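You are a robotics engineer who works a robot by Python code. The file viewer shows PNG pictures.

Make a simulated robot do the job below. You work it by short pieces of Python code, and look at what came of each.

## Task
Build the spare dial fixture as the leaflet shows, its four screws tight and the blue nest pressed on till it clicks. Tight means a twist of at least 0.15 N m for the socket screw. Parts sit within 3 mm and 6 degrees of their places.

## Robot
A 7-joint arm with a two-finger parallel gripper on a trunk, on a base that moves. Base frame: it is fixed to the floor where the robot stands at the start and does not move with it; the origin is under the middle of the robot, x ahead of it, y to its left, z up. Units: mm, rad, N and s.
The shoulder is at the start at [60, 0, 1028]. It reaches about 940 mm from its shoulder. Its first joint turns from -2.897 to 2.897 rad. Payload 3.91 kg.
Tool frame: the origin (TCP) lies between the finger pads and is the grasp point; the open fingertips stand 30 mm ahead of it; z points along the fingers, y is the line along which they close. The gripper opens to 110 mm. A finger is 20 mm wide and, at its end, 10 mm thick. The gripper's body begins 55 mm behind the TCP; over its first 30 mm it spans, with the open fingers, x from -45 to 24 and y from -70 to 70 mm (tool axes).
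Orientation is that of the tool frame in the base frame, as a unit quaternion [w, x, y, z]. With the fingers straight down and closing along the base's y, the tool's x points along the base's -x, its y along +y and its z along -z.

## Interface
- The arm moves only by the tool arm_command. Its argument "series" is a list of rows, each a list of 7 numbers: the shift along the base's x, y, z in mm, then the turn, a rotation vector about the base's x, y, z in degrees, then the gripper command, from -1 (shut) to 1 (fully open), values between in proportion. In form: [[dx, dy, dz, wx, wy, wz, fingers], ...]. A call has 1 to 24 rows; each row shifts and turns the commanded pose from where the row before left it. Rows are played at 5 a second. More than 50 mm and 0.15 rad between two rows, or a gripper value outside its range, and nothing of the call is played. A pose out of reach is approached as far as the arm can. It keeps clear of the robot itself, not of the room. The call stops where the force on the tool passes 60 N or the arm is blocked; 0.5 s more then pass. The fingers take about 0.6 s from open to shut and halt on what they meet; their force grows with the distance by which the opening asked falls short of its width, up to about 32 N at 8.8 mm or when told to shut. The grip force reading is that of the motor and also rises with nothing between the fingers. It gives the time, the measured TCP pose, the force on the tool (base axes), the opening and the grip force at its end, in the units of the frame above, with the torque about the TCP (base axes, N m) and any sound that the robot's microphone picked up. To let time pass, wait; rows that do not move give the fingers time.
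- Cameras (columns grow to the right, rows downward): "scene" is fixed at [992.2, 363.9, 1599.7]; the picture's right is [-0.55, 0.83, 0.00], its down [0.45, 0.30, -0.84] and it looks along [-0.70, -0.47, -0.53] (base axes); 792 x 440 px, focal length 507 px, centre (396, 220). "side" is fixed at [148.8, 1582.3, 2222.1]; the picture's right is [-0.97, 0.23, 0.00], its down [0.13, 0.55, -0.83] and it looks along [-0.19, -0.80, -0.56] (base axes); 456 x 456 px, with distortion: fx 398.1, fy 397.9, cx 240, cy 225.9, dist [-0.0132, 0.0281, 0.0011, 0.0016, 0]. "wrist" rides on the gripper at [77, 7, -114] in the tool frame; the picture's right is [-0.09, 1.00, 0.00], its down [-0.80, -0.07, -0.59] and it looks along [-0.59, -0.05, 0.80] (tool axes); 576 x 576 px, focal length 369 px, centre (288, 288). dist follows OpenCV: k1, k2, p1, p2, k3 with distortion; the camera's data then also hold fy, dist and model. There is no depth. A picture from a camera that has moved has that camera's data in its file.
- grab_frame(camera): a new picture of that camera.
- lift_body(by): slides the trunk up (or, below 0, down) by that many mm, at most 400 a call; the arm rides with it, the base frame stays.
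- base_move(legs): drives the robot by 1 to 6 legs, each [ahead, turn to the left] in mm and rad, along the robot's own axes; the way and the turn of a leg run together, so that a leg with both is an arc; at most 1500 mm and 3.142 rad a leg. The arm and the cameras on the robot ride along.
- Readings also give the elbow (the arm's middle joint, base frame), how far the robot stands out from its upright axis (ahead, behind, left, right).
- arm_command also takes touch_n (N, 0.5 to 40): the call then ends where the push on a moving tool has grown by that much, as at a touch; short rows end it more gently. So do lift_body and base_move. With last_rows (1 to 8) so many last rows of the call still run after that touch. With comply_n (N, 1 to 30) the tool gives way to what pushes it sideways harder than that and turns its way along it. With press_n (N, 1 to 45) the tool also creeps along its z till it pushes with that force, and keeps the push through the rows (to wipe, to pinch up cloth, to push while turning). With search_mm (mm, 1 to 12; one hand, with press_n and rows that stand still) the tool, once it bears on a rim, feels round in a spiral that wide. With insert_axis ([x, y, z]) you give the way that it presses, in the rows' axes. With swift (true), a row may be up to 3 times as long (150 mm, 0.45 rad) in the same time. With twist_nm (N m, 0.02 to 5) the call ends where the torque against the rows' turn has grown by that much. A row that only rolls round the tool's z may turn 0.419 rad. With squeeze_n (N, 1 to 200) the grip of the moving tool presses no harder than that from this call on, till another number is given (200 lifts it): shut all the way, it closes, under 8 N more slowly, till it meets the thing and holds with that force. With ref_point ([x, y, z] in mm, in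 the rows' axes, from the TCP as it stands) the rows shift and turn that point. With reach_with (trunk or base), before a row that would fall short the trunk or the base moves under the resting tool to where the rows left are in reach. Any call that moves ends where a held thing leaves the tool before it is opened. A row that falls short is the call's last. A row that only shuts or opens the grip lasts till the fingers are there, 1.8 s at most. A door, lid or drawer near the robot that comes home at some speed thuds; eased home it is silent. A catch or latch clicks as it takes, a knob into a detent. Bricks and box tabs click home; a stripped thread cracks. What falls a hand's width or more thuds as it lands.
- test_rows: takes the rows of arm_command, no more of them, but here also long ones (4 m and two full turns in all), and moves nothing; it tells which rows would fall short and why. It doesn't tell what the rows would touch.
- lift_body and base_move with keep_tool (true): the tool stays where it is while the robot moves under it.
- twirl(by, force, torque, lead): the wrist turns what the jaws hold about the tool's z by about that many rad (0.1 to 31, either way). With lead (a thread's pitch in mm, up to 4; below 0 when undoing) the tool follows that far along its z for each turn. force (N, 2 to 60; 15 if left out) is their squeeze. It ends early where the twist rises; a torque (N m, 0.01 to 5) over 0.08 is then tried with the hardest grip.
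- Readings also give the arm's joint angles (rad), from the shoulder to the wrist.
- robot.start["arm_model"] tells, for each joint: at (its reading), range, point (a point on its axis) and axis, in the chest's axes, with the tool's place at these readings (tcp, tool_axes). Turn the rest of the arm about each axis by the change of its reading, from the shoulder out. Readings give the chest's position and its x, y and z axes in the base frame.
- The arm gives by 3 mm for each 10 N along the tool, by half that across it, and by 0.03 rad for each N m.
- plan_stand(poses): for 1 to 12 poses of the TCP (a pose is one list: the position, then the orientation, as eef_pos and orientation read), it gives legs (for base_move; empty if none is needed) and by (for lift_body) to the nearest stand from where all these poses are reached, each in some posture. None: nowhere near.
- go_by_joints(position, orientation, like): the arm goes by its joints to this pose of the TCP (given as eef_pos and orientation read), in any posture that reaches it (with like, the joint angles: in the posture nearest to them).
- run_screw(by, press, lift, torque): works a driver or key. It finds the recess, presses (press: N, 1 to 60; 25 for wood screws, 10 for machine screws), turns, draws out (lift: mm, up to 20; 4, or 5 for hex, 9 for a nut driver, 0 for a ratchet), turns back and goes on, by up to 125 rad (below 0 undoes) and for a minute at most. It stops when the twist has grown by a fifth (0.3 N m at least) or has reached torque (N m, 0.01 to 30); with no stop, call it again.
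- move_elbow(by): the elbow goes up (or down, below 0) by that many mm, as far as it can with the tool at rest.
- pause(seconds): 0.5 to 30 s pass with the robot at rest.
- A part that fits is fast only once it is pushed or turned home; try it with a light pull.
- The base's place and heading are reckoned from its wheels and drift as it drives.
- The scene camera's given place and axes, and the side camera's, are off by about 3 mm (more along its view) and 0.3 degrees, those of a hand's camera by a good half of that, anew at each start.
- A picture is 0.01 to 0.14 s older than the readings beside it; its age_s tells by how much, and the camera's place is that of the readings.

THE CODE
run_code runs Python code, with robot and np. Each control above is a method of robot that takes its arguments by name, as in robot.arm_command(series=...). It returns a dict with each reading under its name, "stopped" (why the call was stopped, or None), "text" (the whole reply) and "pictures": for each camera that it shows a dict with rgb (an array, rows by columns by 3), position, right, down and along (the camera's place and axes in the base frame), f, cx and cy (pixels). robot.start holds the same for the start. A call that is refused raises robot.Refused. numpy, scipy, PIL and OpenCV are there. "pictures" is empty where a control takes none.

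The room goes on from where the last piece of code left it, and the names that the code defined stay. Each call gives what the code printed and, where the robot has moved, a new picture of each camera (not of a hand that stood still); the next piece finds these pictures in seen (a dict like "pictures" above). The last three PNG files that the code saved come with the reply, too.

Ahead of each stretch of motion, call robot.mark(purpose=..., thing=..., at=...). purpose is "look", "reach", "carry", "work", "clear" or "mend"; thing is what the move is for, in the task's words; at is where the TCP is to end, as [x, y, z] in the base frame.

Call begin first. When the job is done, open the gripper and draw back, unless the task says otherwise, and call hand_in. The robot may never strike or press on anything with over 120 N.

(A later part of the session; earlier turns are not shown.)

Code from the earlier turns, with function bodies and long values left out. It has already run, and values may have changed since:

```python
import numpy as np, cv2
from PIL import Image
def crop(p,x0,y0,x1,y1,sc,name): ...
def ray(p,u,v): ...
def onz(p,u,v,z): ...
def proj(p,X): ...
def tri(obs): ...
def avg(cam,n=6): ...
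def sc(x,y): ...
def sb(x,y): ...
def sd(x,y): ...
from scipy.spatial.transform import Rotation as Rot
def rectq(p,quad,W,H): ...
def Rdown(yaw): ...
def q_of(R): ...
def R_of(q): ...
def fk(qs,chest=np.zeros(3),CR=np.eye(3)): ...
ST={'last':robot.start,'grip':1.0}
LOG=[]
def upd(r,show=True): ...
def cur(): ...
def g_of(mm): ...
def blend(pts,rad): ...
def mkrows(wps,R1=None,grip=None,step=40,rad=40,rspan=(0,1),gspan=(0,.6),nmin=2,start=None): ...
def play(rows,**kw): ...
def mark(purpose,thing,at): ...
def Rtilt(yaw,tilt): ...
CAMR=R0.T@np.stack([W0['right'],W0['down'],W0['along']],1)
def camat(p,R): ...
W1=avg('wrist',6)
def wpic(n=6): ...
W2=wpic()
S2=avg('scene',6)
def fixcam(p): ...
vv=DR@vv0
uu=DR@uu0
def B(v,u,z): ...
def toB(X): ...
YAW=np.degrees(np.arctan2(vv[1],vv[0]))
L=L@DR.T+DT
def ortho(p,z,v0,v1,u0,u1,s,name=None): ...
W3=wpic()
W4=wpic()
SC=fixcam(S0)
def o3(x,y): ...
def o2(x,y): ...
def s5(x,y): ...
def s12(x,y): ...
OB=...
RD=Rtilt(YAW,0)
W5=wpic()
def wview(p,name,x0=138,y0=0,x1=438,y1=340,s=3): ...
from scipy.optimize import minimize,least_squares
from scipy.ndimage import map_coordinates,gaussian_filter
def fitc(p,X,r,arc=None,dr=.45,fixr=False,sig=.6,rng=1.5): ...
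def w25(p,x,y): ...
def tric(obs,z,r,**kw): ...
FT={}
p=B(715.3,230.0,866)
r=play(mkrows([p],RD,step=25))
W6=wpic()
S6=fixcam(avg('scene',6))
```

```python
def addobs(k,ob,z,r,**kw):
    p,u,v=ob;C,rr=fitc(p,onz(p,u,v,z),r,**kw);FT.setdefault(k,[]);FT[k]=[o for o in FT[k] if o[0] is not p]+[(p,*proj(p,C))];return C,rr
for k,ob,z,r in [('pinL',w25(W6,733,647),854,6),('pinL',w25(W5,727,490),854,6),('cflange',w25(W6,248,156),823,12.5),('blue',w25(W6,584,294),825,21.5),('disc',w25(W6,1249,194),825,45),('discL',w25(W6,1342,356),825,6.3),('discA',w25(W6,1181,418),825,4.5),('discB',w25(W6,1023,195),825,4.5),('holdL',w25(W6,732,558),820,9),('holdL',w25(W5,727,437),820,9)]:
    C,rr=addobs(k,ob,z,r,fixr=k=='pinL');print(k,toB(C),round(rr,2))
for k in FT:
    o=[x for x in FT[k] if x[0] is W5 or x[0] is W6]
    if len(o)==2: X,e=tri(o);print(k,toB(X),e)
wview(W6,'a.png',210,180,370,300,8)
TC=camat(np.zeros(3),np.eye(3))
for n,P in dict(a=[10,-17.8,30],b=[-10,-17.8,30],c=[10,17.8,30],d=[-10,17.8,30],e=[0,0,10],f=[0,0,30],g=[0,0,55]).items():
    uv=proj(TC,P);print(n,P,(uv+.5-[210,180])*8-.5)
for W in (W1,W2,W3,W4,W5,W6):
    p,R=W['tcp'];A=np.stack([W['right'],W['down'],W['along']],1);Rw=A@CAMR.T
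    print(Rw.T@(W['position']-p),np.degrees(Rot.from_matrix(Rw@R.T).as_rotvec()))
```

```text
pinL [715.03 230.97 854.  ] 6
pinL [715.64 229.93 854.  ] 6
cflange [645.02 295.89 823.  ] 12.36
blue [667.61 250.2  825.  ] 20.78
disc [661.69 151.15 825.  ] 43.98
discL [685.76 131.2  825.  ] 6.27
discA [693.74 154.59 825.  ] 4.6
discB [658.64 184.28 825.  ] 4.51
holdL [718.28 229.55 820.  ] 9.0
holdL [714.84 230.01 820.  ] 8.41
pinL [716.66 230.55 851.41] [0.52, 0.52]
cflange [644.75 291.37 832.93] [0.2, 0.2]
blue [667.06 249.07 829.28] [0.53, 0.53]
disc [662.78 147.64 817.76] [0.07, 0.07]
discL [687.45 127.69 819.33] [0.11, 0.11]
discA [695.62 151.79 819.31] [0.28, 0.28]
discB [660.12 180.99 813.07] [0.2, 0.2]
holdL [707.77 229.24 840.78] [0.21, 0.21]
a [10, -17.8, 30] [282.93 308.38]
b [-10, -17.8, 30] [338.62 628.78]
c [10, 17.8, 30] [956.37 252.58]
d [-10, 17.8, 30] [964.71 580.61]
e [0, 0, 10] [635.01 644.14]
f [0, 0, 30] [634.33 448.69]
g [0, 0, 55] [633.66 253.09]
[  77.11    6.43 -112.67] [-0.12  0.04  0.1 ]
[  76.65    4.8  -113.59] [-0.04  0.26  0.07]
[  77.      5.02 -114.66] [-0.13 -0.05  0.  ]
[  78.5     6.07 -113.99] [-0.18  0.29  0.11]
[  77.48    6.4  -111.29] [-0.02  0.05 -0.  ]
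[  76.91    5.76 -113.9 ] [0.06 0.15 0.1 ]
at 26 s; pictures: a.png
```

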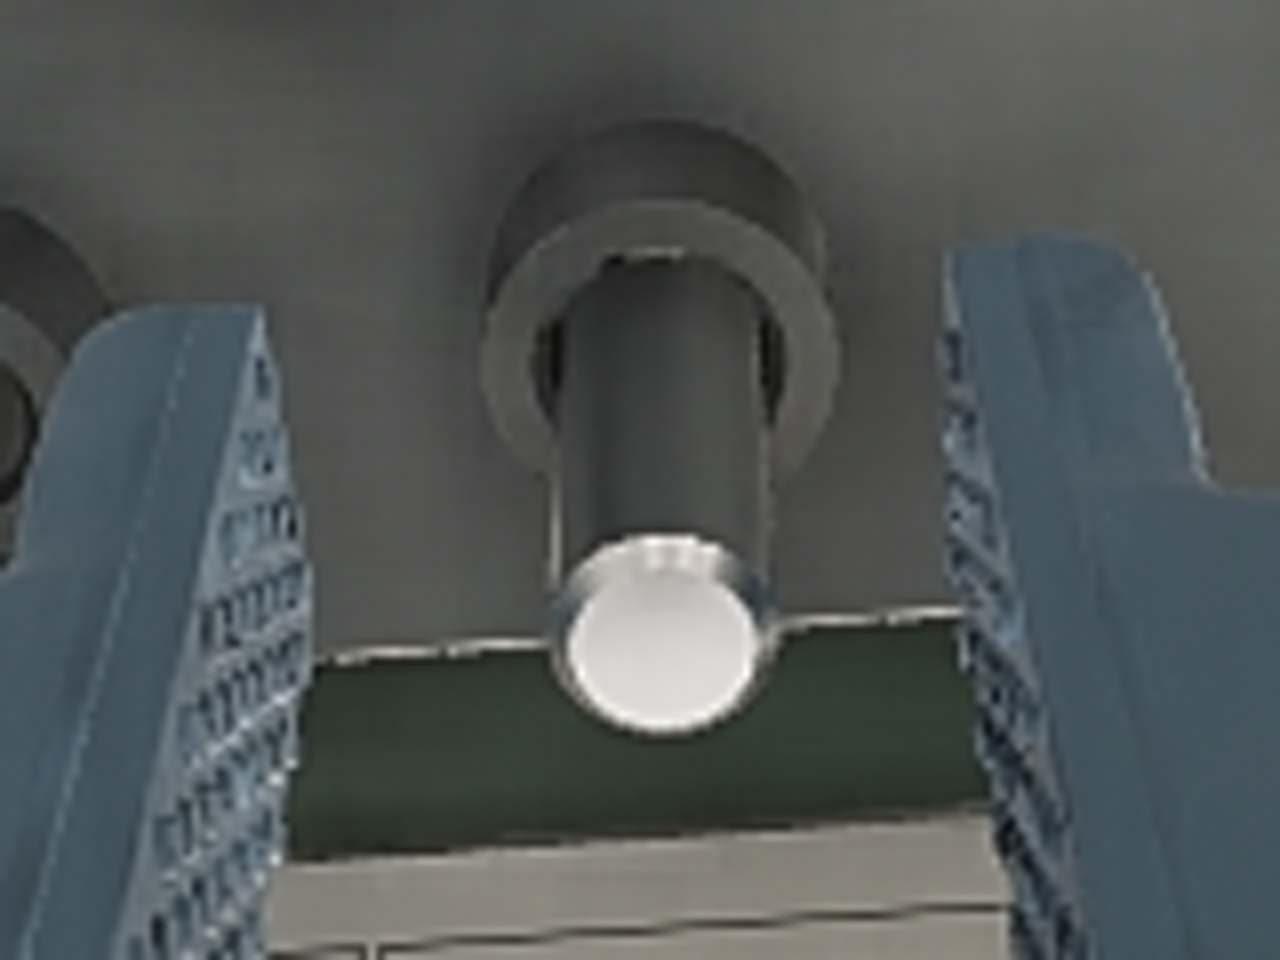

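```python
for l in LOG: print(l['chest position'],l['chest axes'][0],l['robot x, y, heading'])
def chest():
    c=np.mean([l['chest position'] for l in LOG[1:]],0);A=np.mean([l['chest axes'] for l in LOG[1:]],0)
    return c,Rot.from_matrix(A.T).as_matrix()
CP=np.array([77.,6.5,-113.6])
for W in (W2,W3,W4,W5,W6):
    p,R=W['tcp'];A=np.stack([W['right'],W['down'],W['along']],1);Rw=A@CAMR.T
    pf,Rf,_=fk(W['q'],*chest())
    print('read',toB(p),'cam',toB(W['position']-Rw@CP),'fk',toB(pf),'rot cam-read',np.degrees(Rot.from_matrix(Rw@R.T).as_rotvec()),'fk-cam',np.degrees(Rot.from_matrix(Rf@Rw.T).as_rotvec()))
for i in range(3):
    g=robot.grab_frame(camera='wrist');print(g['text'][:200],g['pictures']['wrist']['position'],g['pictures']['wrist']['along'].tolist())
print(seen['wrist']['position'], ST['last']['pictures'].keys())
```

```text
[-0.4, -1.1, 1027.5] [1.0, 0.0, 0.0002] [-5.1, -2.2, 0.0]
[25.3, -155.1, 1028.1] [0.1506, -0.9886, 0.0003] [24.6, -153.8, -1.419]
[25.5, -155.2, 1028.1] [0.1507, -0.9886, 0.0] [24.6, -153.6, -1.419]
[25.3, -155.3, 1027.7] [0.1506, -0.9886, 0.0] [24.6, -153.7, -1.419]
[25.5, -155.2, 1028.2] [0.1506, -0.9886, 0.0] [24.6, -153.6, -1.419]
[25.6, -155.3, 1028.2] [0.1506, -0.9886, -0.0001] [24.6, -153.6, -1.419]
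read [ 470.   247.8 1029.7] cam [ 470.35  249.49 1029.7 ] fk [ 471.21  246.41 1029.57] rot cam-read [-0.04  0.26  0.07] fk-cam [ 0.03 -0.14 -0.04]
read [ 612.61  221.04 1028.7 ] cam [ 612.24  222.54 1029.71] fk [ 612.37  221.42 1028.97] rot cam-read [-0.13 -0.05  0.  ] fk-cam [ 0.02  0.04 -0.08]
read [ 711.66  235.5  1041.4 ] cam [ 710.4   235.92 1040.43] fk [ 711.82  233.72 1041.74] rot cam-read [-0.18  0.29  0.11] fk-cam [ 0.19 -0.11 -0.1 ]
read [717.71 230.51 926.5 ] cam [717.21 230.62 924.19] fk [717.25 228.86 926.02] rot cam-read [-0.02  0.05 -0.  ] fk-cam [-0.04 -0.03  0.09]
read [713.97 231.35 865.3 ] cam [714.05 232.08 865.62] fk [714.74 229.96 866.17] rot cam-read [0.06 0.15 0.1 ] fk-cam [-0.12 -0.12 -0.02]
taken [ 521.3 -428.9  979.5] [0.535, -0.2532, -0.806]
taken [ 521.3 -428.9  979.5] [0.535, -0.2532, -0.806]
taken [ 521.3 -428.9  979.5] [0.535, -0.2532, -0.806]
[ 521.3 -428.9  979.5] dict_keys([])
at 26 s; pictures: none, as the robot has not moved
```

```python
def tiles(items,name,h=14,s=14,cols=4):
    out=[]
    for p,u,v in items:
        u0,v0=int(round(u)),int(round(v));im=cv2.copyMakeBorder(p['rgb'],h,h,h,h,cv2.BORDER_CONSTANT)
        c=cv2.resize(np.ascontiguousarray(im[v0:v0+2*h,u0:u0+2*h]),None,fx=s,fy=s,interpolation=cv2.INTER_CUBIC)
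        x=int((u-u0+h+.5)*s);y=int((v-v0+h+.5)*s);cv2.drawMarker(c,(x,y),(255,0,0),cv2.MARKER_CROSS,14,1);out.append(c)
    while len(out)%cols: out.append(np.zeros_like(out[0]))
    Image.fromarray(np.vstack([np.hstack(out[i:i+cols]) for i in range(0,len(out),cols)])).save(name)
it=[]
for x in (10,-10):
  for W in (W3,W6):
    for sgn in(-1,1): it.append((W,*proj(TC,[x,sgn*W['gap']/2,30])))
tiles(it,'a.png');print([(round(a,2),round(b,2)) for _,a,b in it])
```

```text
[(np.float64(159.47), np.float64(225.19)), (np.float64(418.95), np.float64(203.69)), (np.float64(244.93), np.float64(218.11)), (np.float64(329.11), np.float64(211.13)), (np.float64(172.3), np.float64(264.28)), (np.float64(413.52), np.float64(245.73)), (np.float64(251.89), np.float64(258.16)), (np.float64(330.15), np.float64(252.14))]
at 26 s; pictures: a.png
```

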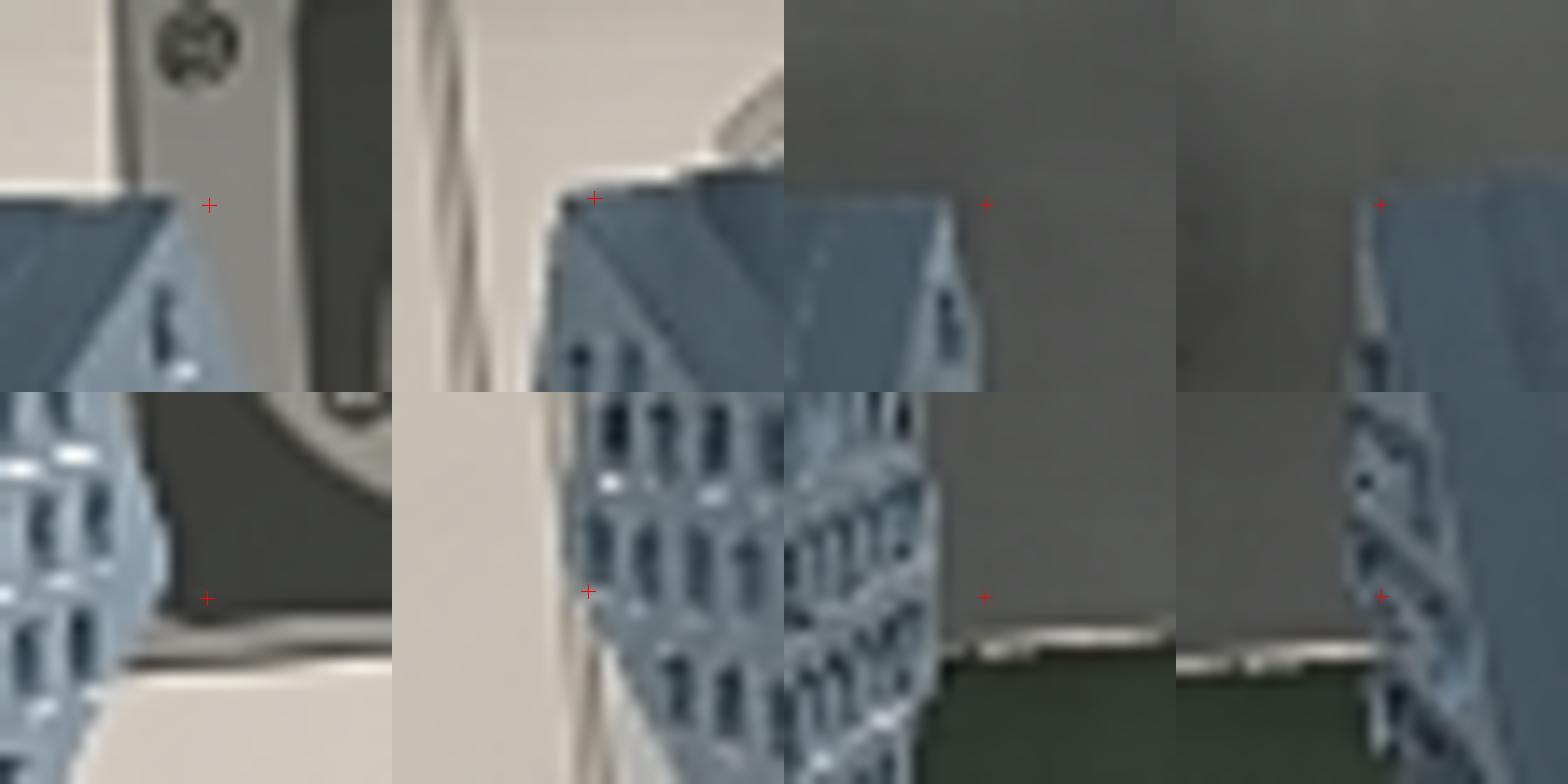

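```python
FING=[([10,-54.9,30],(159.47-2.4,225.19-.25)),([10,54.9,30],(418.95-2.3,203.69-.2)),([10,-18.1,30],(244.93-2.9,218.11-.4)),([10,18.1,30],(329.11-1.4,211.13-.8))]
def fused(W):
    p,R=W['tcp'];raw=W.setdefault('raw',{k:np.array(W[k]) for k in('position','right','down','along')})
    Rw=Rot.from_matrix(np.stack([raw['right'],raw['down'],raw['along']],1)@CAMR.T).as_matrix()
    pf,Rf,_=fk(W['q'],*chest())
    return (p+(raw['position']-Rw@np.array([77.2,6.,-113.4]))+2*(pf+FKO))/4,Rot.from_matrix([R,Rw,Rf,Rf]).mean().as_matrix()
FKO=1.3*uu-.3*vv+np.array([0,0,-.3])
MOUNT=np.zeros(6)
def camm(p,R,m=None):
    m=MOUNT if m is None else m
    A=R@Rot.from_rotvec(m[3:]*1e-3).as_matrix()@CAMR;return dict(position=p+R@(CP+m[:3]),right=A[:,0],down=A[:,1],along=A[:,2],f=369.,cx=287.5,cy=287.5)
LM={}
def BA(Ws,FTs,verbose=True,sp=.5,sr=1.3):
    global MOUNT
    ids={id(W):i for i,W in enumerate(Ws)};P0=[fused(W) for W in Ws]
    names=[k for k in FTs if sum(id(o[0]) in ids for o in FTs[k])>=2]
    X0=np.array([tri([o for o in FTs[k] if id(o[0]) in ids])[0] for k in names])
    ob=[[(j,o[1],o[2]) for j,k in enumerate(names) for o in FTs[k] if o[0] is W] for W in Ws];ob=[np.array(o).reshape(-1,3) for o in ob]
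    n=len(Ws)
    def pose(x,i): d=x[6+6*i:12+6*i];return P0[i][0]+d[:3],Rot.from_rotvec(d[3:]*1e-3).as_matrix()@P0[i][1]
    def res(x):
        m=x[:6];X=X0+x[6+6*n:].reshape(-1,3);r=[m[:3]/1.7,m[3:]/3.]
        r.append(((proj(camm(np.zeros(3),np.eye(3),m),[f[0] for f in FING])-[f[1] for f in FING])/.6).ravel())
        for i in range(n):
            d=x[6+6*i:12+6*i];r+=[d[:3]/sp,d[3:]/sr]
            if len(ob[i]):
                e=((proj(camm(*pose(x,i),m),X[ob[i][:,0].astype(int)])-ob[i][:,1:])/.3).ravel()
                r.append(np.sign(e)*np.sqrt(4*np.log1p(e*e/4)))
        return np.concatenate(r)
    s=least_squares(res,np.zeros(6+6*n+X0.size),max_nfev=40);x=s.x;MOUNT=x[:6];X=X0+x[6+6*n:].reshape(-1,3)
    for i,W in enumerate(Ws):
        W['est']=pose(x,i);W.update(camm(*W['est']))
        if verbose and len(ob[i]): print(i,toB(W['est'][0]),x[6+6*i:12+6*i],'rms px',np.sqrt(np.median((proj(W,X[ob[i][:,0].astype(int)])-ob[i][:,1:])**2)).round(2),len(ob[i]))
    LM.update(dict(zip(names,X)))
    if verbose: print('mount',MOUNT)
def patchmatch(Wa,Wb,X,e1,e2,h=10,s=3):
    a=np.arange(-h,h,1/s);U,V=np.meshgrid(a,a);G=X+U[...,None]*e1+V[...,None]*e2;ims=[]
    for W in(Wa,Wb):
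        uv=proj(W,G).astype(np.float32)
        if uv.min()<1 or uv[...,0].max()>574 or uv[...,1].max()>335: return None
        ims.append(cv2.GaussianBlur(cv2.remap(cv2.cvtColor(W['rgb'],cv2.COLOR_RGB2GRAY).astype(np.float32),uv[...,0],uv[...,1],cv2.INTER_CUBIC),(0,0),1.5))
    try: cc,M=cv2.findTransformECC(ims[0],ims[1],np.eye(2,3,dtype=np.float32),cv2.MOTION_TRANSLATION,(3,100,1e-6),None,1)
    except cv2.error: return None
    return cc,proj(Wb,X+M[0,2]/s*e1+M[1,2]/s*e2)
le1=uu;le2=(L[0]+L[1]-L[2]-L[3]);le2-=uu*(le2@uu);le2/=np.linalg.norm(le2);ln=np.cross(le1,le2)
def onleaf(p,u,v): o,d=ray(p,u,v);return o+d*((L.mean(0)-o)@ln)/(d@ln)
for j,(x,y,oth) in enumerate([(262,672,(W3,W6)),(341,709,(W3,)),(380,750,(W3,)),(432,703,(W3,)),(328,798,(W3,)),(783,705,(W3,)),(1093,685,(W3,)),(1360,583,(W3,)),(1312,630,(W3,)),(655,612,(W3,W6)),(1198,572,(W3,W6)),(148,650,(W3,))]):
    o=w25(W5,x,y);X=onleaf(*o);FT['lf%d'%j]=[o]
    for W in oth:
        m=patchmatch(W5,W,X,le1,le2,h=7)
        if m and m[0]>.8: FT['lf%d'%j].append((W,*m[1]))
FT.pop('holdL');FT.pop('spring');FT.pop('copper')
FT['pinL']=[];FT['pinS']=[]
for ob in (o3(776,123),w25(W5,727,492),w25(W6,733,651)): print(addobs('pinL',ob,855,4.6,rng=.8)[1])
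for ob in (o3(933,123),w25(W5,524,508)): print(addobs('pinS',ob,855,3.7,rng=.8)[1])
for k in('s1','s2','s3','s4'): FT[k]=OB[k][:2]
BA([W2,W3,W5,W6],FT)
for k,X in LM.items(): print(k,toB(X),[np.linalg.norm(proj(o[0],X)-o[1:]).round(1).item() for o in FT[k]])
p,R=W6['est'];print('pin in tool',R.T@(LM['pinL']-p))
```

```text
6.047318485734278
4.77506874321701
4.729734514166392
4.953993976615706
3.762163954885406
0 [ 470.88  248.04 1029.57] [ 0.27 -0.08  0.04 -0.09 -0.62 -0.4 ] rms px 0.07 9
1 [ 611.66  222.11 1028.66] [-0.58  0.23 -0.33  0.28  0.99  0.45] rms px 0.08 20
2 [717.52 230.63 925.91] [ 0.11 -0.45  0.33 -0.52  0.25  0.05] rms px 0.03 18
3 [714.35 231.01 865.68] [ 0.2   0.31 -0.03  0.39 -0.16 -0.12] rms px 0.04 9
mount [ 0.05  0.7  -0.06 -0.82  2.22 -0.2 ]
pinL [719.97 229.18 847.86] [0.8, 0.2, 0.4]
pinS [720.38 274.74 846.62] [0.5, 0.2]
cflange [645.36 295.53 819.19] [0.5, 0.1, 0.1]
blue [668.96 249.04 819.05] [0.2, 0.2, 0.0, 0.0]
disc [662.49 147.29 821.46] [0.2, 0.1, 0.1, 0.0]
discL [687.41 126.39 820.77] [0.2, 0.0, 0.1]
discA [695.61 150.36 820.61] [0.3, 0.1, 0.1]
discB [659.46 180.94 820.64] [0.3, 0.3, 0.1, 0.1]
discC [665.11 114.31 820.81] [0.1, 0.1, 0.0]
bflange [666.37 354.37 820.6 ] [0.1, 0.1, 0.0]
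tray1 [740.07 412.67 804.58] [0.0, 0.0]
lf1 [781.68 342.68 829.56] [0.0, 0.0]
lf3 [781.44 316.44 830.04] [0.0, 0.0]
lf5 [784.59 219.28 837.82] [0.1, 0.1]
lf6 [784.25 137.91 838.61] [0.1, 0.1]
lf7 [771.99  62.18 816.94] [0.0, 0.1]
lf9 [768.57 253.46 810.78] [0.1, 0.1]
lf10 [768.53 102.94 810.57] [0.1, 0.0]
s1 [615.06 234.66 851.03] [0.0, 0.1]
s2 [615.17 280.52 850.76] [0.0, 0.0]
s3 [615.52 326.43 850.56] [0.0, 0.0]
s4 [616.06 373.06 849.47] [0.1, 0.2]
pin in tool [-5.66  1.88 17.8 ]
at 26 s; pictures: none, as the robot has not moved
```

```python
def est():
    l=ST['last']
    if 'est' in l: return l['est']
    pf,Rf,_=fk(l['joint angles'],*chest())
    return (np.array(l['eef_pos'])+2*(pf+FKO))/3,Rot.from_matrix([R_of(l['orientation']),Rf,Rf]).mean().as_matrix()
def wpic(n=6):
    p=avg('wrist',n);l=ST['last'];p['tcp']=(np.array(l['eef_pos'],float),R_of(l['orientation']));p['q']=l['joint angles'];p['gap']=l['finger_gap']
    p['est']=fused(p);p.update(camm(*p['est']));l['est']=p['est'];return p
cur=est
ST['last']['est']=W6['est']
def row(d=(0,0,0),w=(0,0,0),g=None): return [*map(float,d),*map(float,w),float(ST['grip'] if g is None else g)]
pin=onz(*FT['pinL'][2],850.5);print(toB(pin))
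tg=pin+[0,0,12];d=tg-cur()[0]
mark('reach','thick dowel pin',tg)
r=play([row(d*.6,g=g_of(28)),row(d*.4,g=g_of(20)),row(g=-1),row(g=-1)])
W7=wpic();print(toB(cur()[0]))
wview(W7,'a.png',210,180,370,300,8)
```

```text
[718.47 229.03 850.5 ]
t 27.6 pos [596.3, -459.2, 862.4] yaw -19.9 z [-0.0046, -0.0032, -1.0] F [-0.8, 0.0, 0.9] T [-0.01, 0.02, 0.0] gap 10.5 gf 32.3 stop None
    ['mean force: [-0.15, -0.29, 0.38]', "joints allow a turn about the tool's z of: [3.665, -3.665]"]
[718.17 227.89 862.14]
at 28 s; pictures: scene, wrist, side, a.png
```

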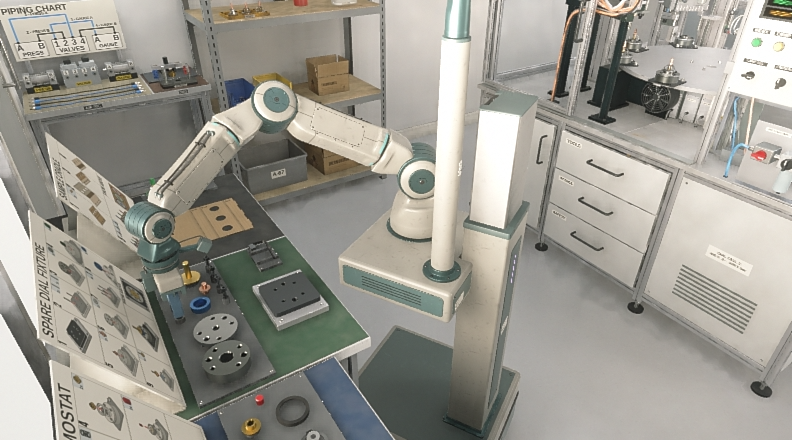

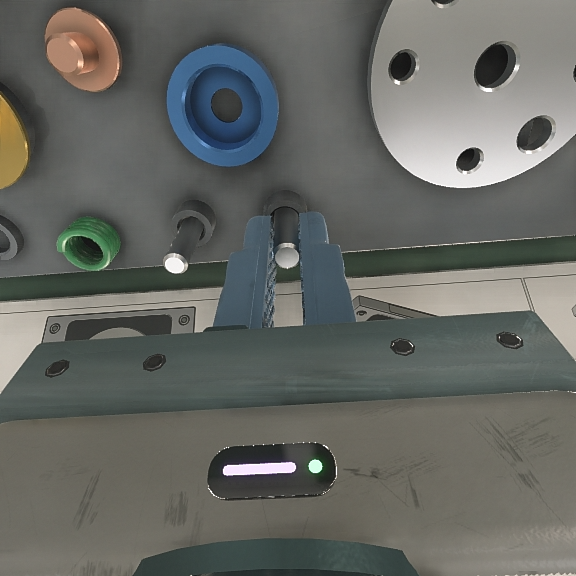

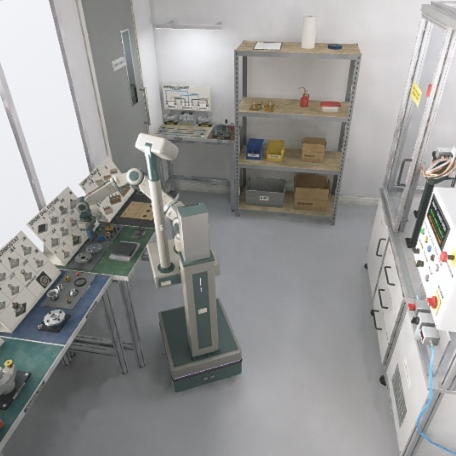

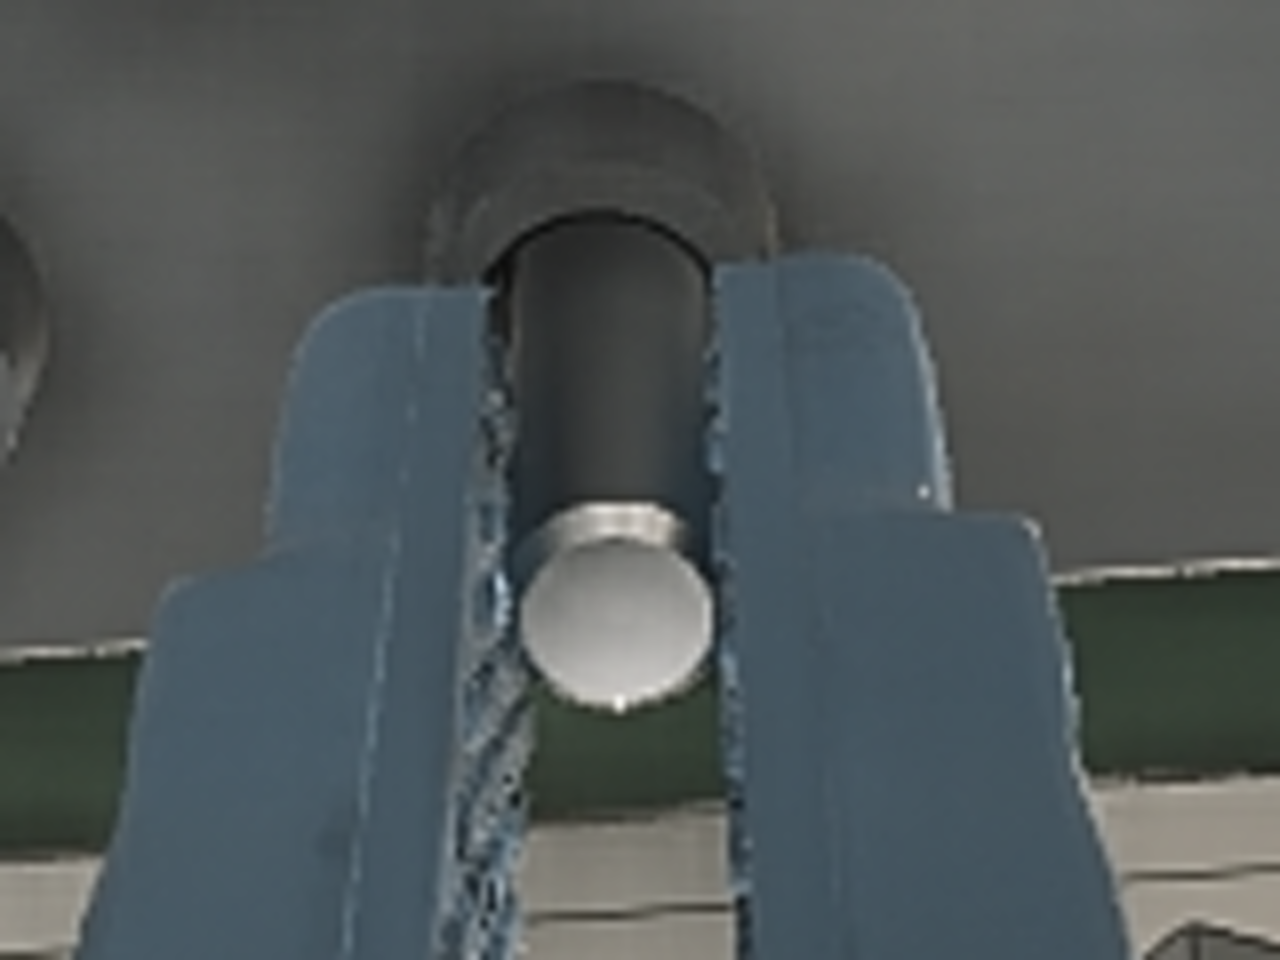

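```python
def track(W,items):
    for k,r in items:
        uv=proj(W,LM[k]);C,rr=addobs(k,(W,*uv),LM[k][2],r,rng=1.2)
TR=[('cflange',12.6),('blue',21.5),('disc',45),('discL',6.4),('discA',4.7),('discB',4.6)]
track(W7,TR+[('pinS',3.9)])
HR=dict(hL=6.6,hS=5.6,hA=4.4,hB=4.4,hC=4.4,hD=4.4)
for k,rr in HR.items():
    C,rr=addobs(k,OB[k][0],824.5,rr);LM[k]=C;print(k,toB(C),rr)
p0=cur()[0];tg=LM['hL']+[0,0,72]
mark('carry','thick dowel pin',LM['hL']+[0,0,48])
r=play(mkrows([p0+[0,0,62],tg+[0,0,25],tg],RD,step=38,rad=28,rspan=(.2,.9)))
W8=wpic();S8=fixcam(avg('scene',8));print(toB(cur()[0]),toB(tg),r['joint angles'])
wview(W8,'a.png',110,90,370,300,5);crop(S8,240,230,340,330,10,'c.png')
```

```text
hL [486.16 137.19 824.5 ] 6.61442268109855
hS [486.23 202.6  824.5 ] 5.520711555511671
hA [509.23 146.36 824.5 ] 3.5759425568681835
hB [509.87 193.98 824.5 ] 4.056784112106546
hC [462.6  194.03 824.5 ] 4.393634754924599
hD [462.03 146.31 824.5 ] 3.7105217360582605
t 29.9 pos [428.5, -309.4, 921.1] yaw -20.5 z [0.0059, -0.0011, -1.0] F [1.3, -0.6, 0.1] T [0.03, 0.0, 0.0] gap 0.0 gf 21.3 stop stopped in row 9: the held thing left the tool; the commanded pose is now the measured one
    ["joints allow a turn about the tool's z of: [3.491, -4.189]", 'stopped in row 9: the held thing left the tool; the commanded pose is now the measured one']
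[509.24 145.76 920.98] [486.16 137.19 896.5 ] [-0.36, 0.52, 1.002, 2.145, -0.625, 0.794, 0.696]
at 30 s; pictures: scene, wrist, side, a.png, c.png
```

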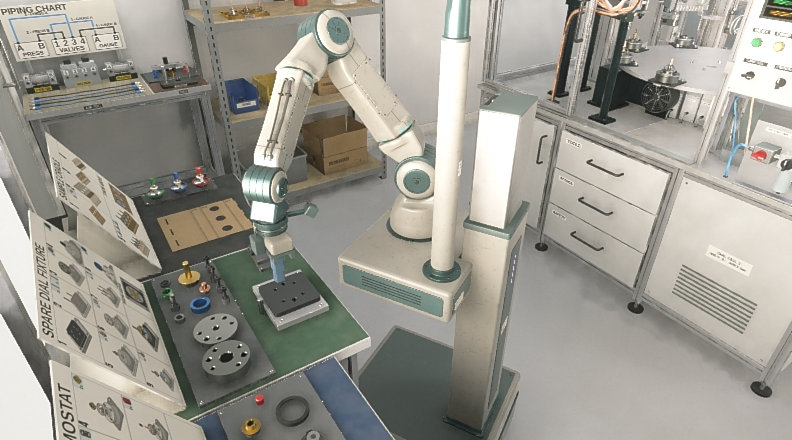

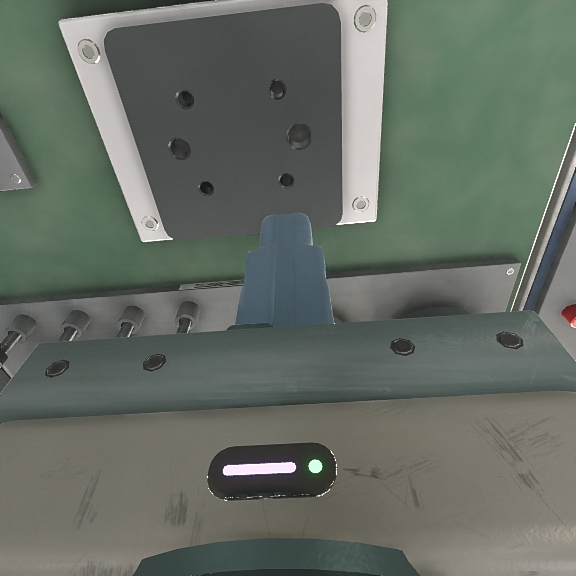

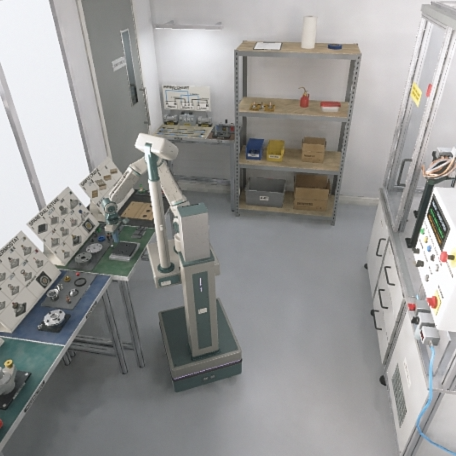

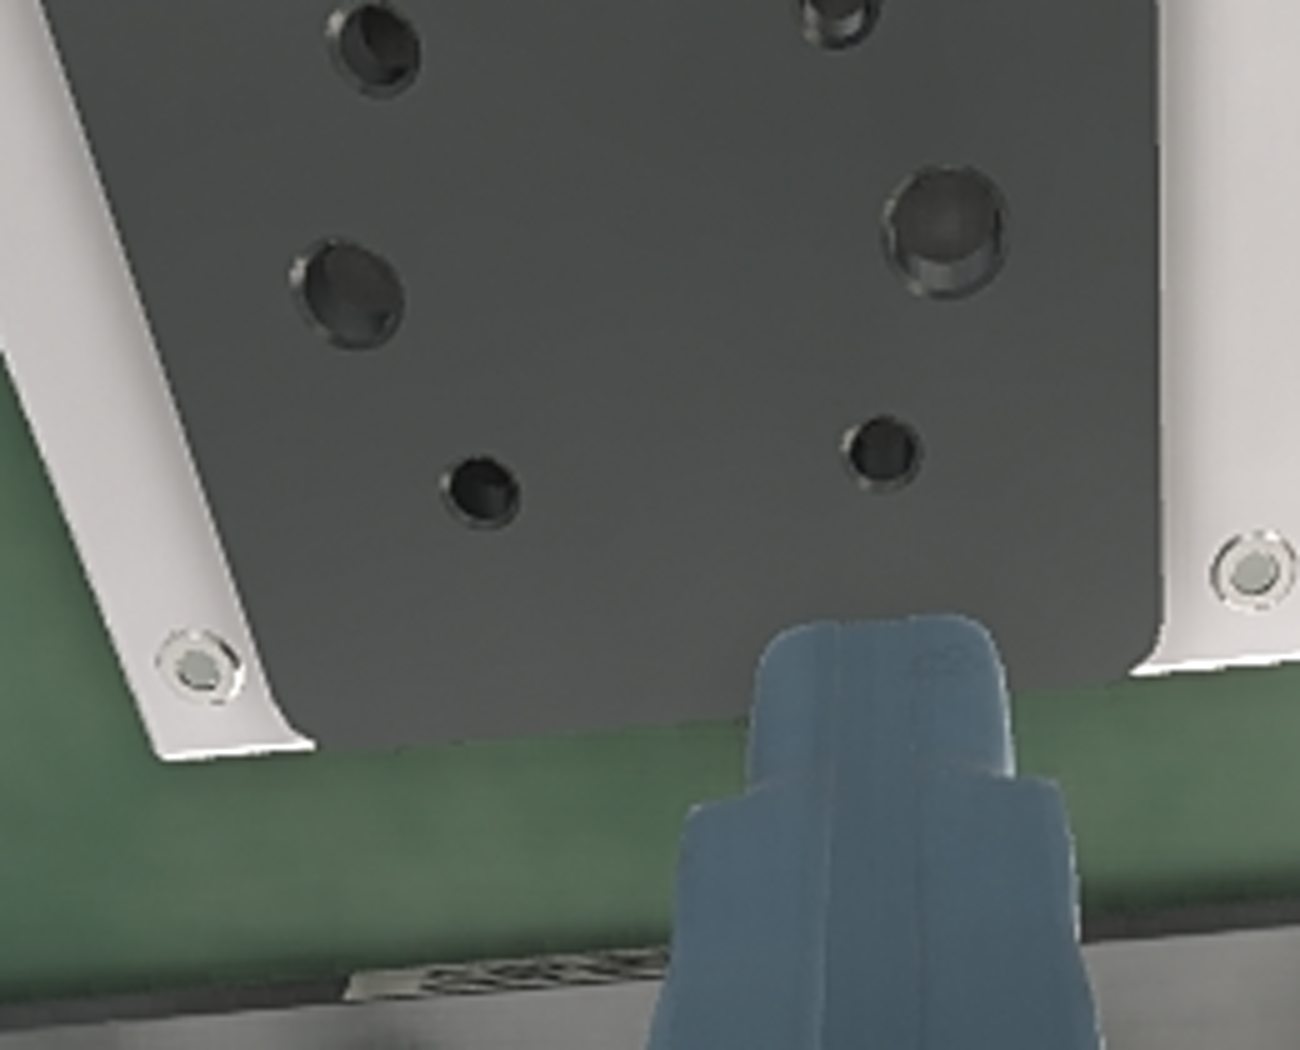

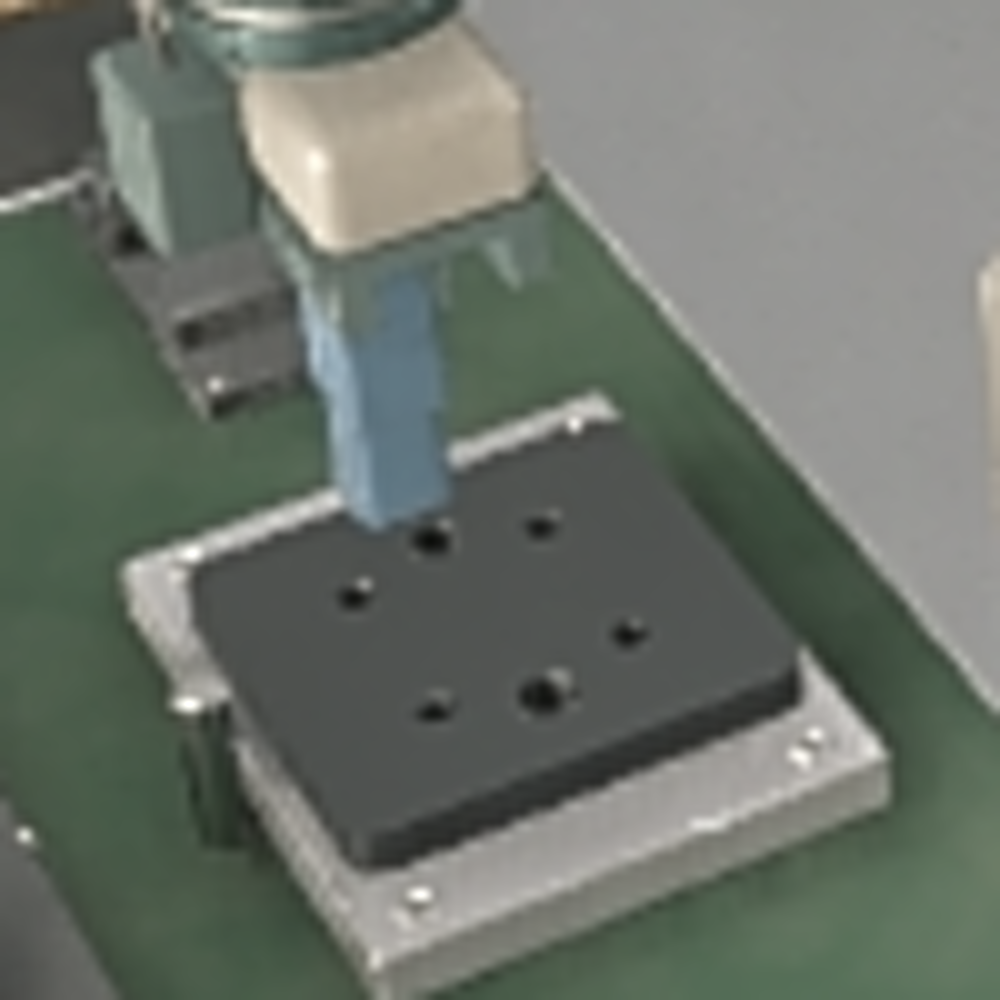

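```python
S8=fixcam(avg('scene',10));crop(S8,245,288,280,323,24,'c.png')
d=np.abs(S8['rgb'].astype(int)-S2['rgb'].astype(int)).sum(2).clip(0,255).astype(np.uint8)
crop(np.dstack([d]*3),130,220,380,420,4,'b.png')
for k,rr in HR.items():
    C,rr=addobs(k,(W8,*proj(W8,LM[k])),824.5,rr,rng=2);print(k,toB(C),rr)
for k,(x,y) in dict(bA=(184,548),bB=(637,545),bC=(639,859),bD=(186,861)).items():
    o=o2(x,y);X=onz(*o,815);m=patchmatch(W2,W8,X,uu,vv,h=6.5);print(k,m)
    if m: FT[k]=[o,(W8,*m[1])]
ortho(W8,824.5,410,570,85,255,6,'a.png');
```

```text
hL [485.39 136.7  824.5 ] 6.228048460578324
hS [486.33 202.53 824.5 ] 5.628568377519569
hA [509.14 145.79 824.5 ] 3.800939870907694
hB [509.42 193.14 824.5 ] 3.8648012546944175
hC [462.06 193.2  824.5 ] 3.925089020949569
hD [462.43 145.82 824.5 ] 4.285314872093956
bA (0.6682386420872289, array([355.84, 203.07]))
bB (0.8198845695209388, array([144.47, 222.41]))
bC (0.8301745009954573, array([81.41, 49.98]))
bD None
at 30 s; pictures: c.png, b.png, a.png
```

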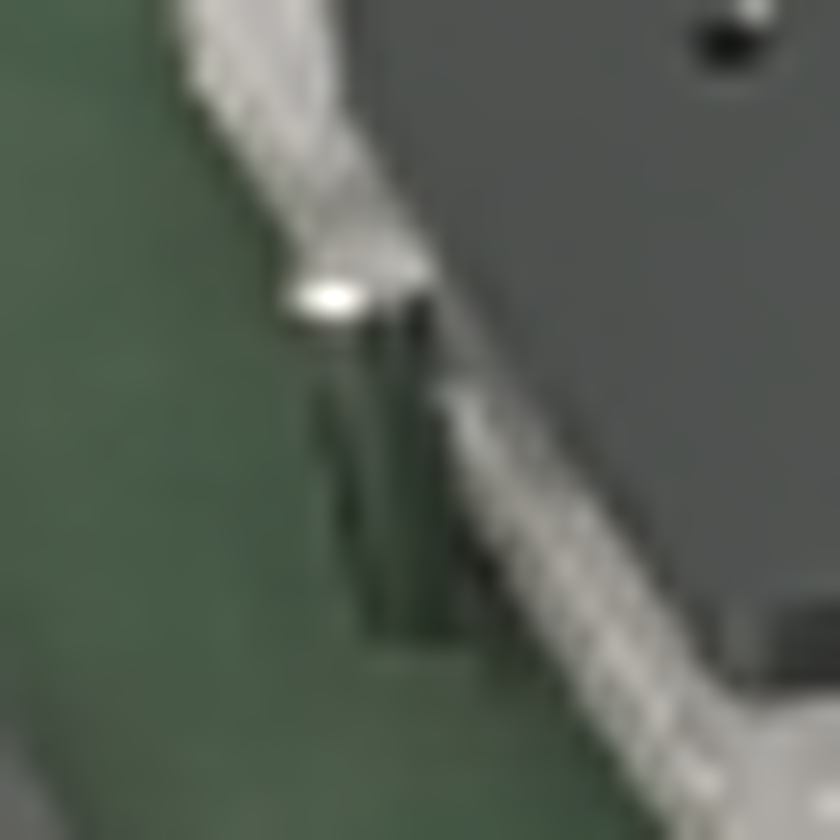

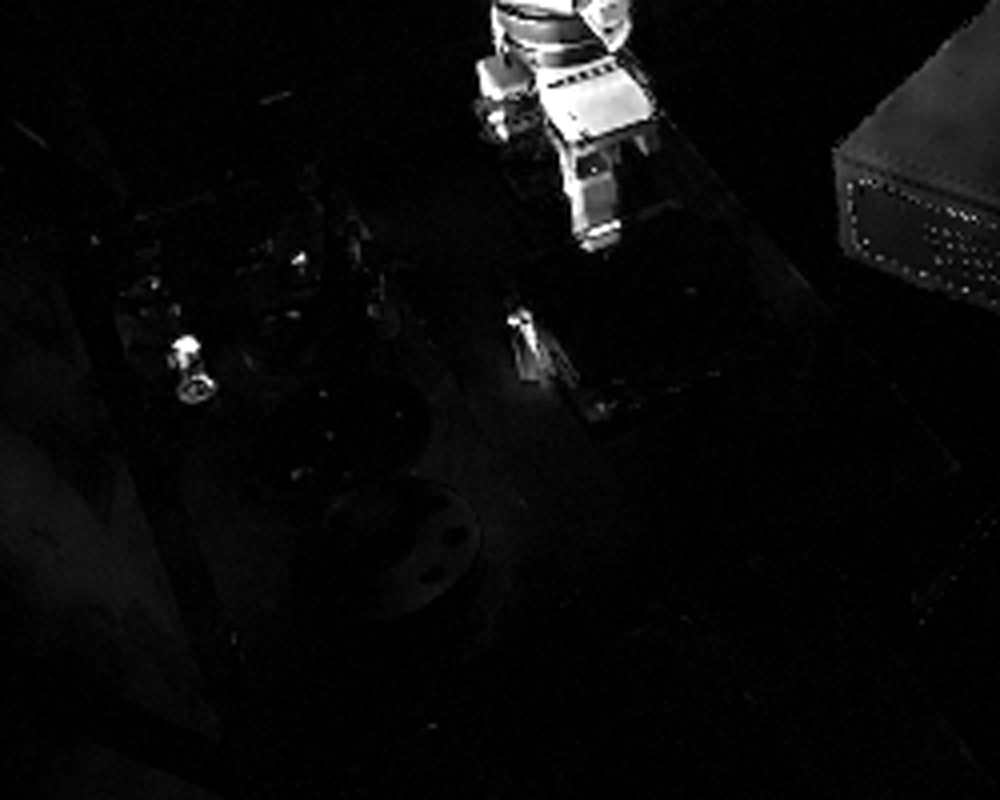

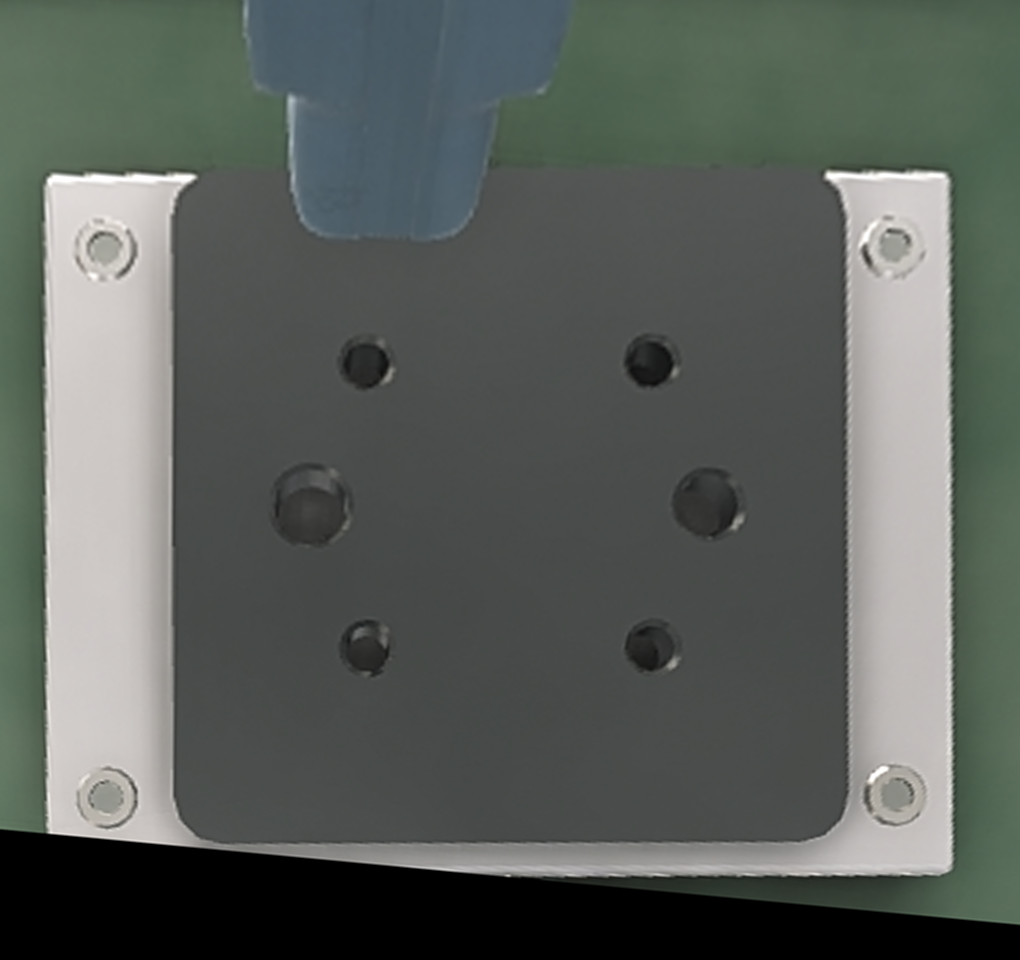

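```python
def o8(x,y): return (W8,*proj(W8,B(570-y/6,85+x/6,824.5)))
for k,a,b in [('bA',(184,548),(105,247)),('bB',(637,545),(894,244)),('bC',(639,859),(897,794)),('bD',(186,861),(106,797))]: FT[k]=[o2(*a),o8(*b)]
```

```text
at 30 s; pictures: none, as the robot has not moved
```

```python
def rawcam(W): return dict(W['raw'],f=369.,cx=288.,cy=288.)
def o3(x,y): return (W3,*proj(rawcam(W3),B(780-y/3.2,-10+x/3.2,825)))
def o2(x,y): return (W2,*proj(rawcam(W2),B(680-y/3.5,60+x/3.5,835)))
for k,a,b in [('bA',(184,548),(105,247)),('bB',(637,545),(894,244)),('bC',(639,859),(897,794)),('bD',(186,861),(106,797)),
 ('hL',(294,692),(312,504.5)),('hS',(516.5,691),(709.5,503)),('hA',(323.5,612),(367.5,361)),('hB',(485,611),(652.5,361)),('hC',(486,771.5),(653.5,645.5)),('hD',(324.5,772.5),(367.5,647))]: FT[k]=[o2(*a),o8(*b)]
FT['pinL']=FT['pinL'][1:];FT['pinS']=FT['pinS'][1:]
WS=[W2,W3,W5,W6,W7,W8];BA(WS,FT)
for k in('pinL','pinS','disc','blue','tray1','hL','hS','hA','hB','hC','hD','bA','bB','bC','bD'): print(k,toB(LM[k]))
sob={k:OB[k][-1] for k in('blue','disc','s1','hL','hS','hA','hB','hC','hD','tray1')};sob['pinL']=OB['pinL'][1]
def scam(x,p=SC):
    p=dict(p);Rx=Rot.from_rotvec(x[3:]*1e-3).as_matrix();p['position']=p['position']+x[:3]
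    for k in('right','down','along'):p[k]=Rx@p[k]
    return p
s=least_squares(lambda x:np.r_[x[:3]/4,x[3:]/6,np.concatenate([(proj(scam(x),LM[k])-o[1:])/.4 for k,o in sob.items()])],np.zeros(6),loss='soft_l1');SX=s.x;print(SX,s.fun[6:]*.4)
def spic(n=8): return scam(SX,fixcam(avg('scene',n)))
S8=spic()
for z in(842,846,850): print(toB(onz(S8,245+355/24-.5,288+282/24-.5,z)),toB(onz(S8,245+420/24-.5,288+615/24-.5,z-46)))
```

```text
0 [ 470.81  248.01 1029.66] [ 0.21 -0.    0.14  0.02 -0.77 -0.42] rms px 0.06 19
1 [ 611.66  222.1  1028.61] [-0.58  0.27 -0.37  0.35  0.97  0.29] rms px 0.06 18
2 [717.47 230.67 925.83] [ 0.05 -0.46  0.25 -0.21  0.19 -0.21] rms px 0.02 18
3 [714.26 231.   865.65] [ 0.11  0.37 -0.05  0.24 -0.12 -0.26] rms px 0.04 9
4 [718.42 227.84 862.29] [ 0.24 -0.02  0.17 -0.12  0.09  0.56] rms px 0.03 7
5 [509.28 145.92 920.84] [-0.02 -0.16 -0.14 -0.04  0.22 -0.06] rms px 0.02 10
mount [-0.07  0.69 -0.14 -1.02  3.09  0.01]
pinL [719.2  229.12 849.18]
pinS [719.11 274.16 849.31]
disc [662.44 147.17 821.28]
blue [668.86 249.02 818.85]
tray1 [739.82 412.63 804.42]
hL [486.07 137.15 823.83]
hS [485.98 203.23 824.97]
hA [509.36 146.37 825.46]
hB [509.77 193.88 824.49]
hC [462.39 194.11 824.26]
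hD [462.11 146.39 824.58]
bA [532.27 101.36 816.62]
bB [533.84 238.73 814.27]
bC [437.86 239.33 814.14]
bD [437.38 101.08 814.4 ]
[ 0.49 -0.87 -0.78  4.13 -1.9   3.62] [ 0.24  0.05  0.38  0.15 -0.55 -1.42 -0.03  0.61  0.1  -0.25 -0.09 -0.08 -0.3   0.23  0.15 -0.01 -0.04 -0.05  0.05  0.52 -0.07 -0.36]
[557.64 159.79 842.  ] [556.28 164.6  796.  ]
[558.77 155.13 846.  ] [557.35 160.18 800.  ]
[559.89 150.46 850.  ] [558.42 155.76 804.  ]
at 30 s; pictures: none, as the robot has not moved
```

```python
mark('mend','thick dowel pin',B(558,157,848))
r=play(mkrows([B(558,157,892)],RD,grip=g_of(36),step=25,gspan=(0,.3)))
W9=wpic();S9=spic();print(toB(cur()[0]))
wview(W9,'a.png',110,60,370,300,4)
```

```text
t 31.2 pos [471.0, -336.2, 892.2] yaw -20.5 z [0.0043, 0.0013, -1.0] F [0.2, 0.1, -0.4] T [0.01, 0.0, -0.03] gap 36.1 gf 0.1 stop None
    ["joints allow a turn about the tool's z of: [3.665, -4.014]"]
[557.6  157.13 892.56]
at 31 s; pictures: scene, wrist, side, a.png
```

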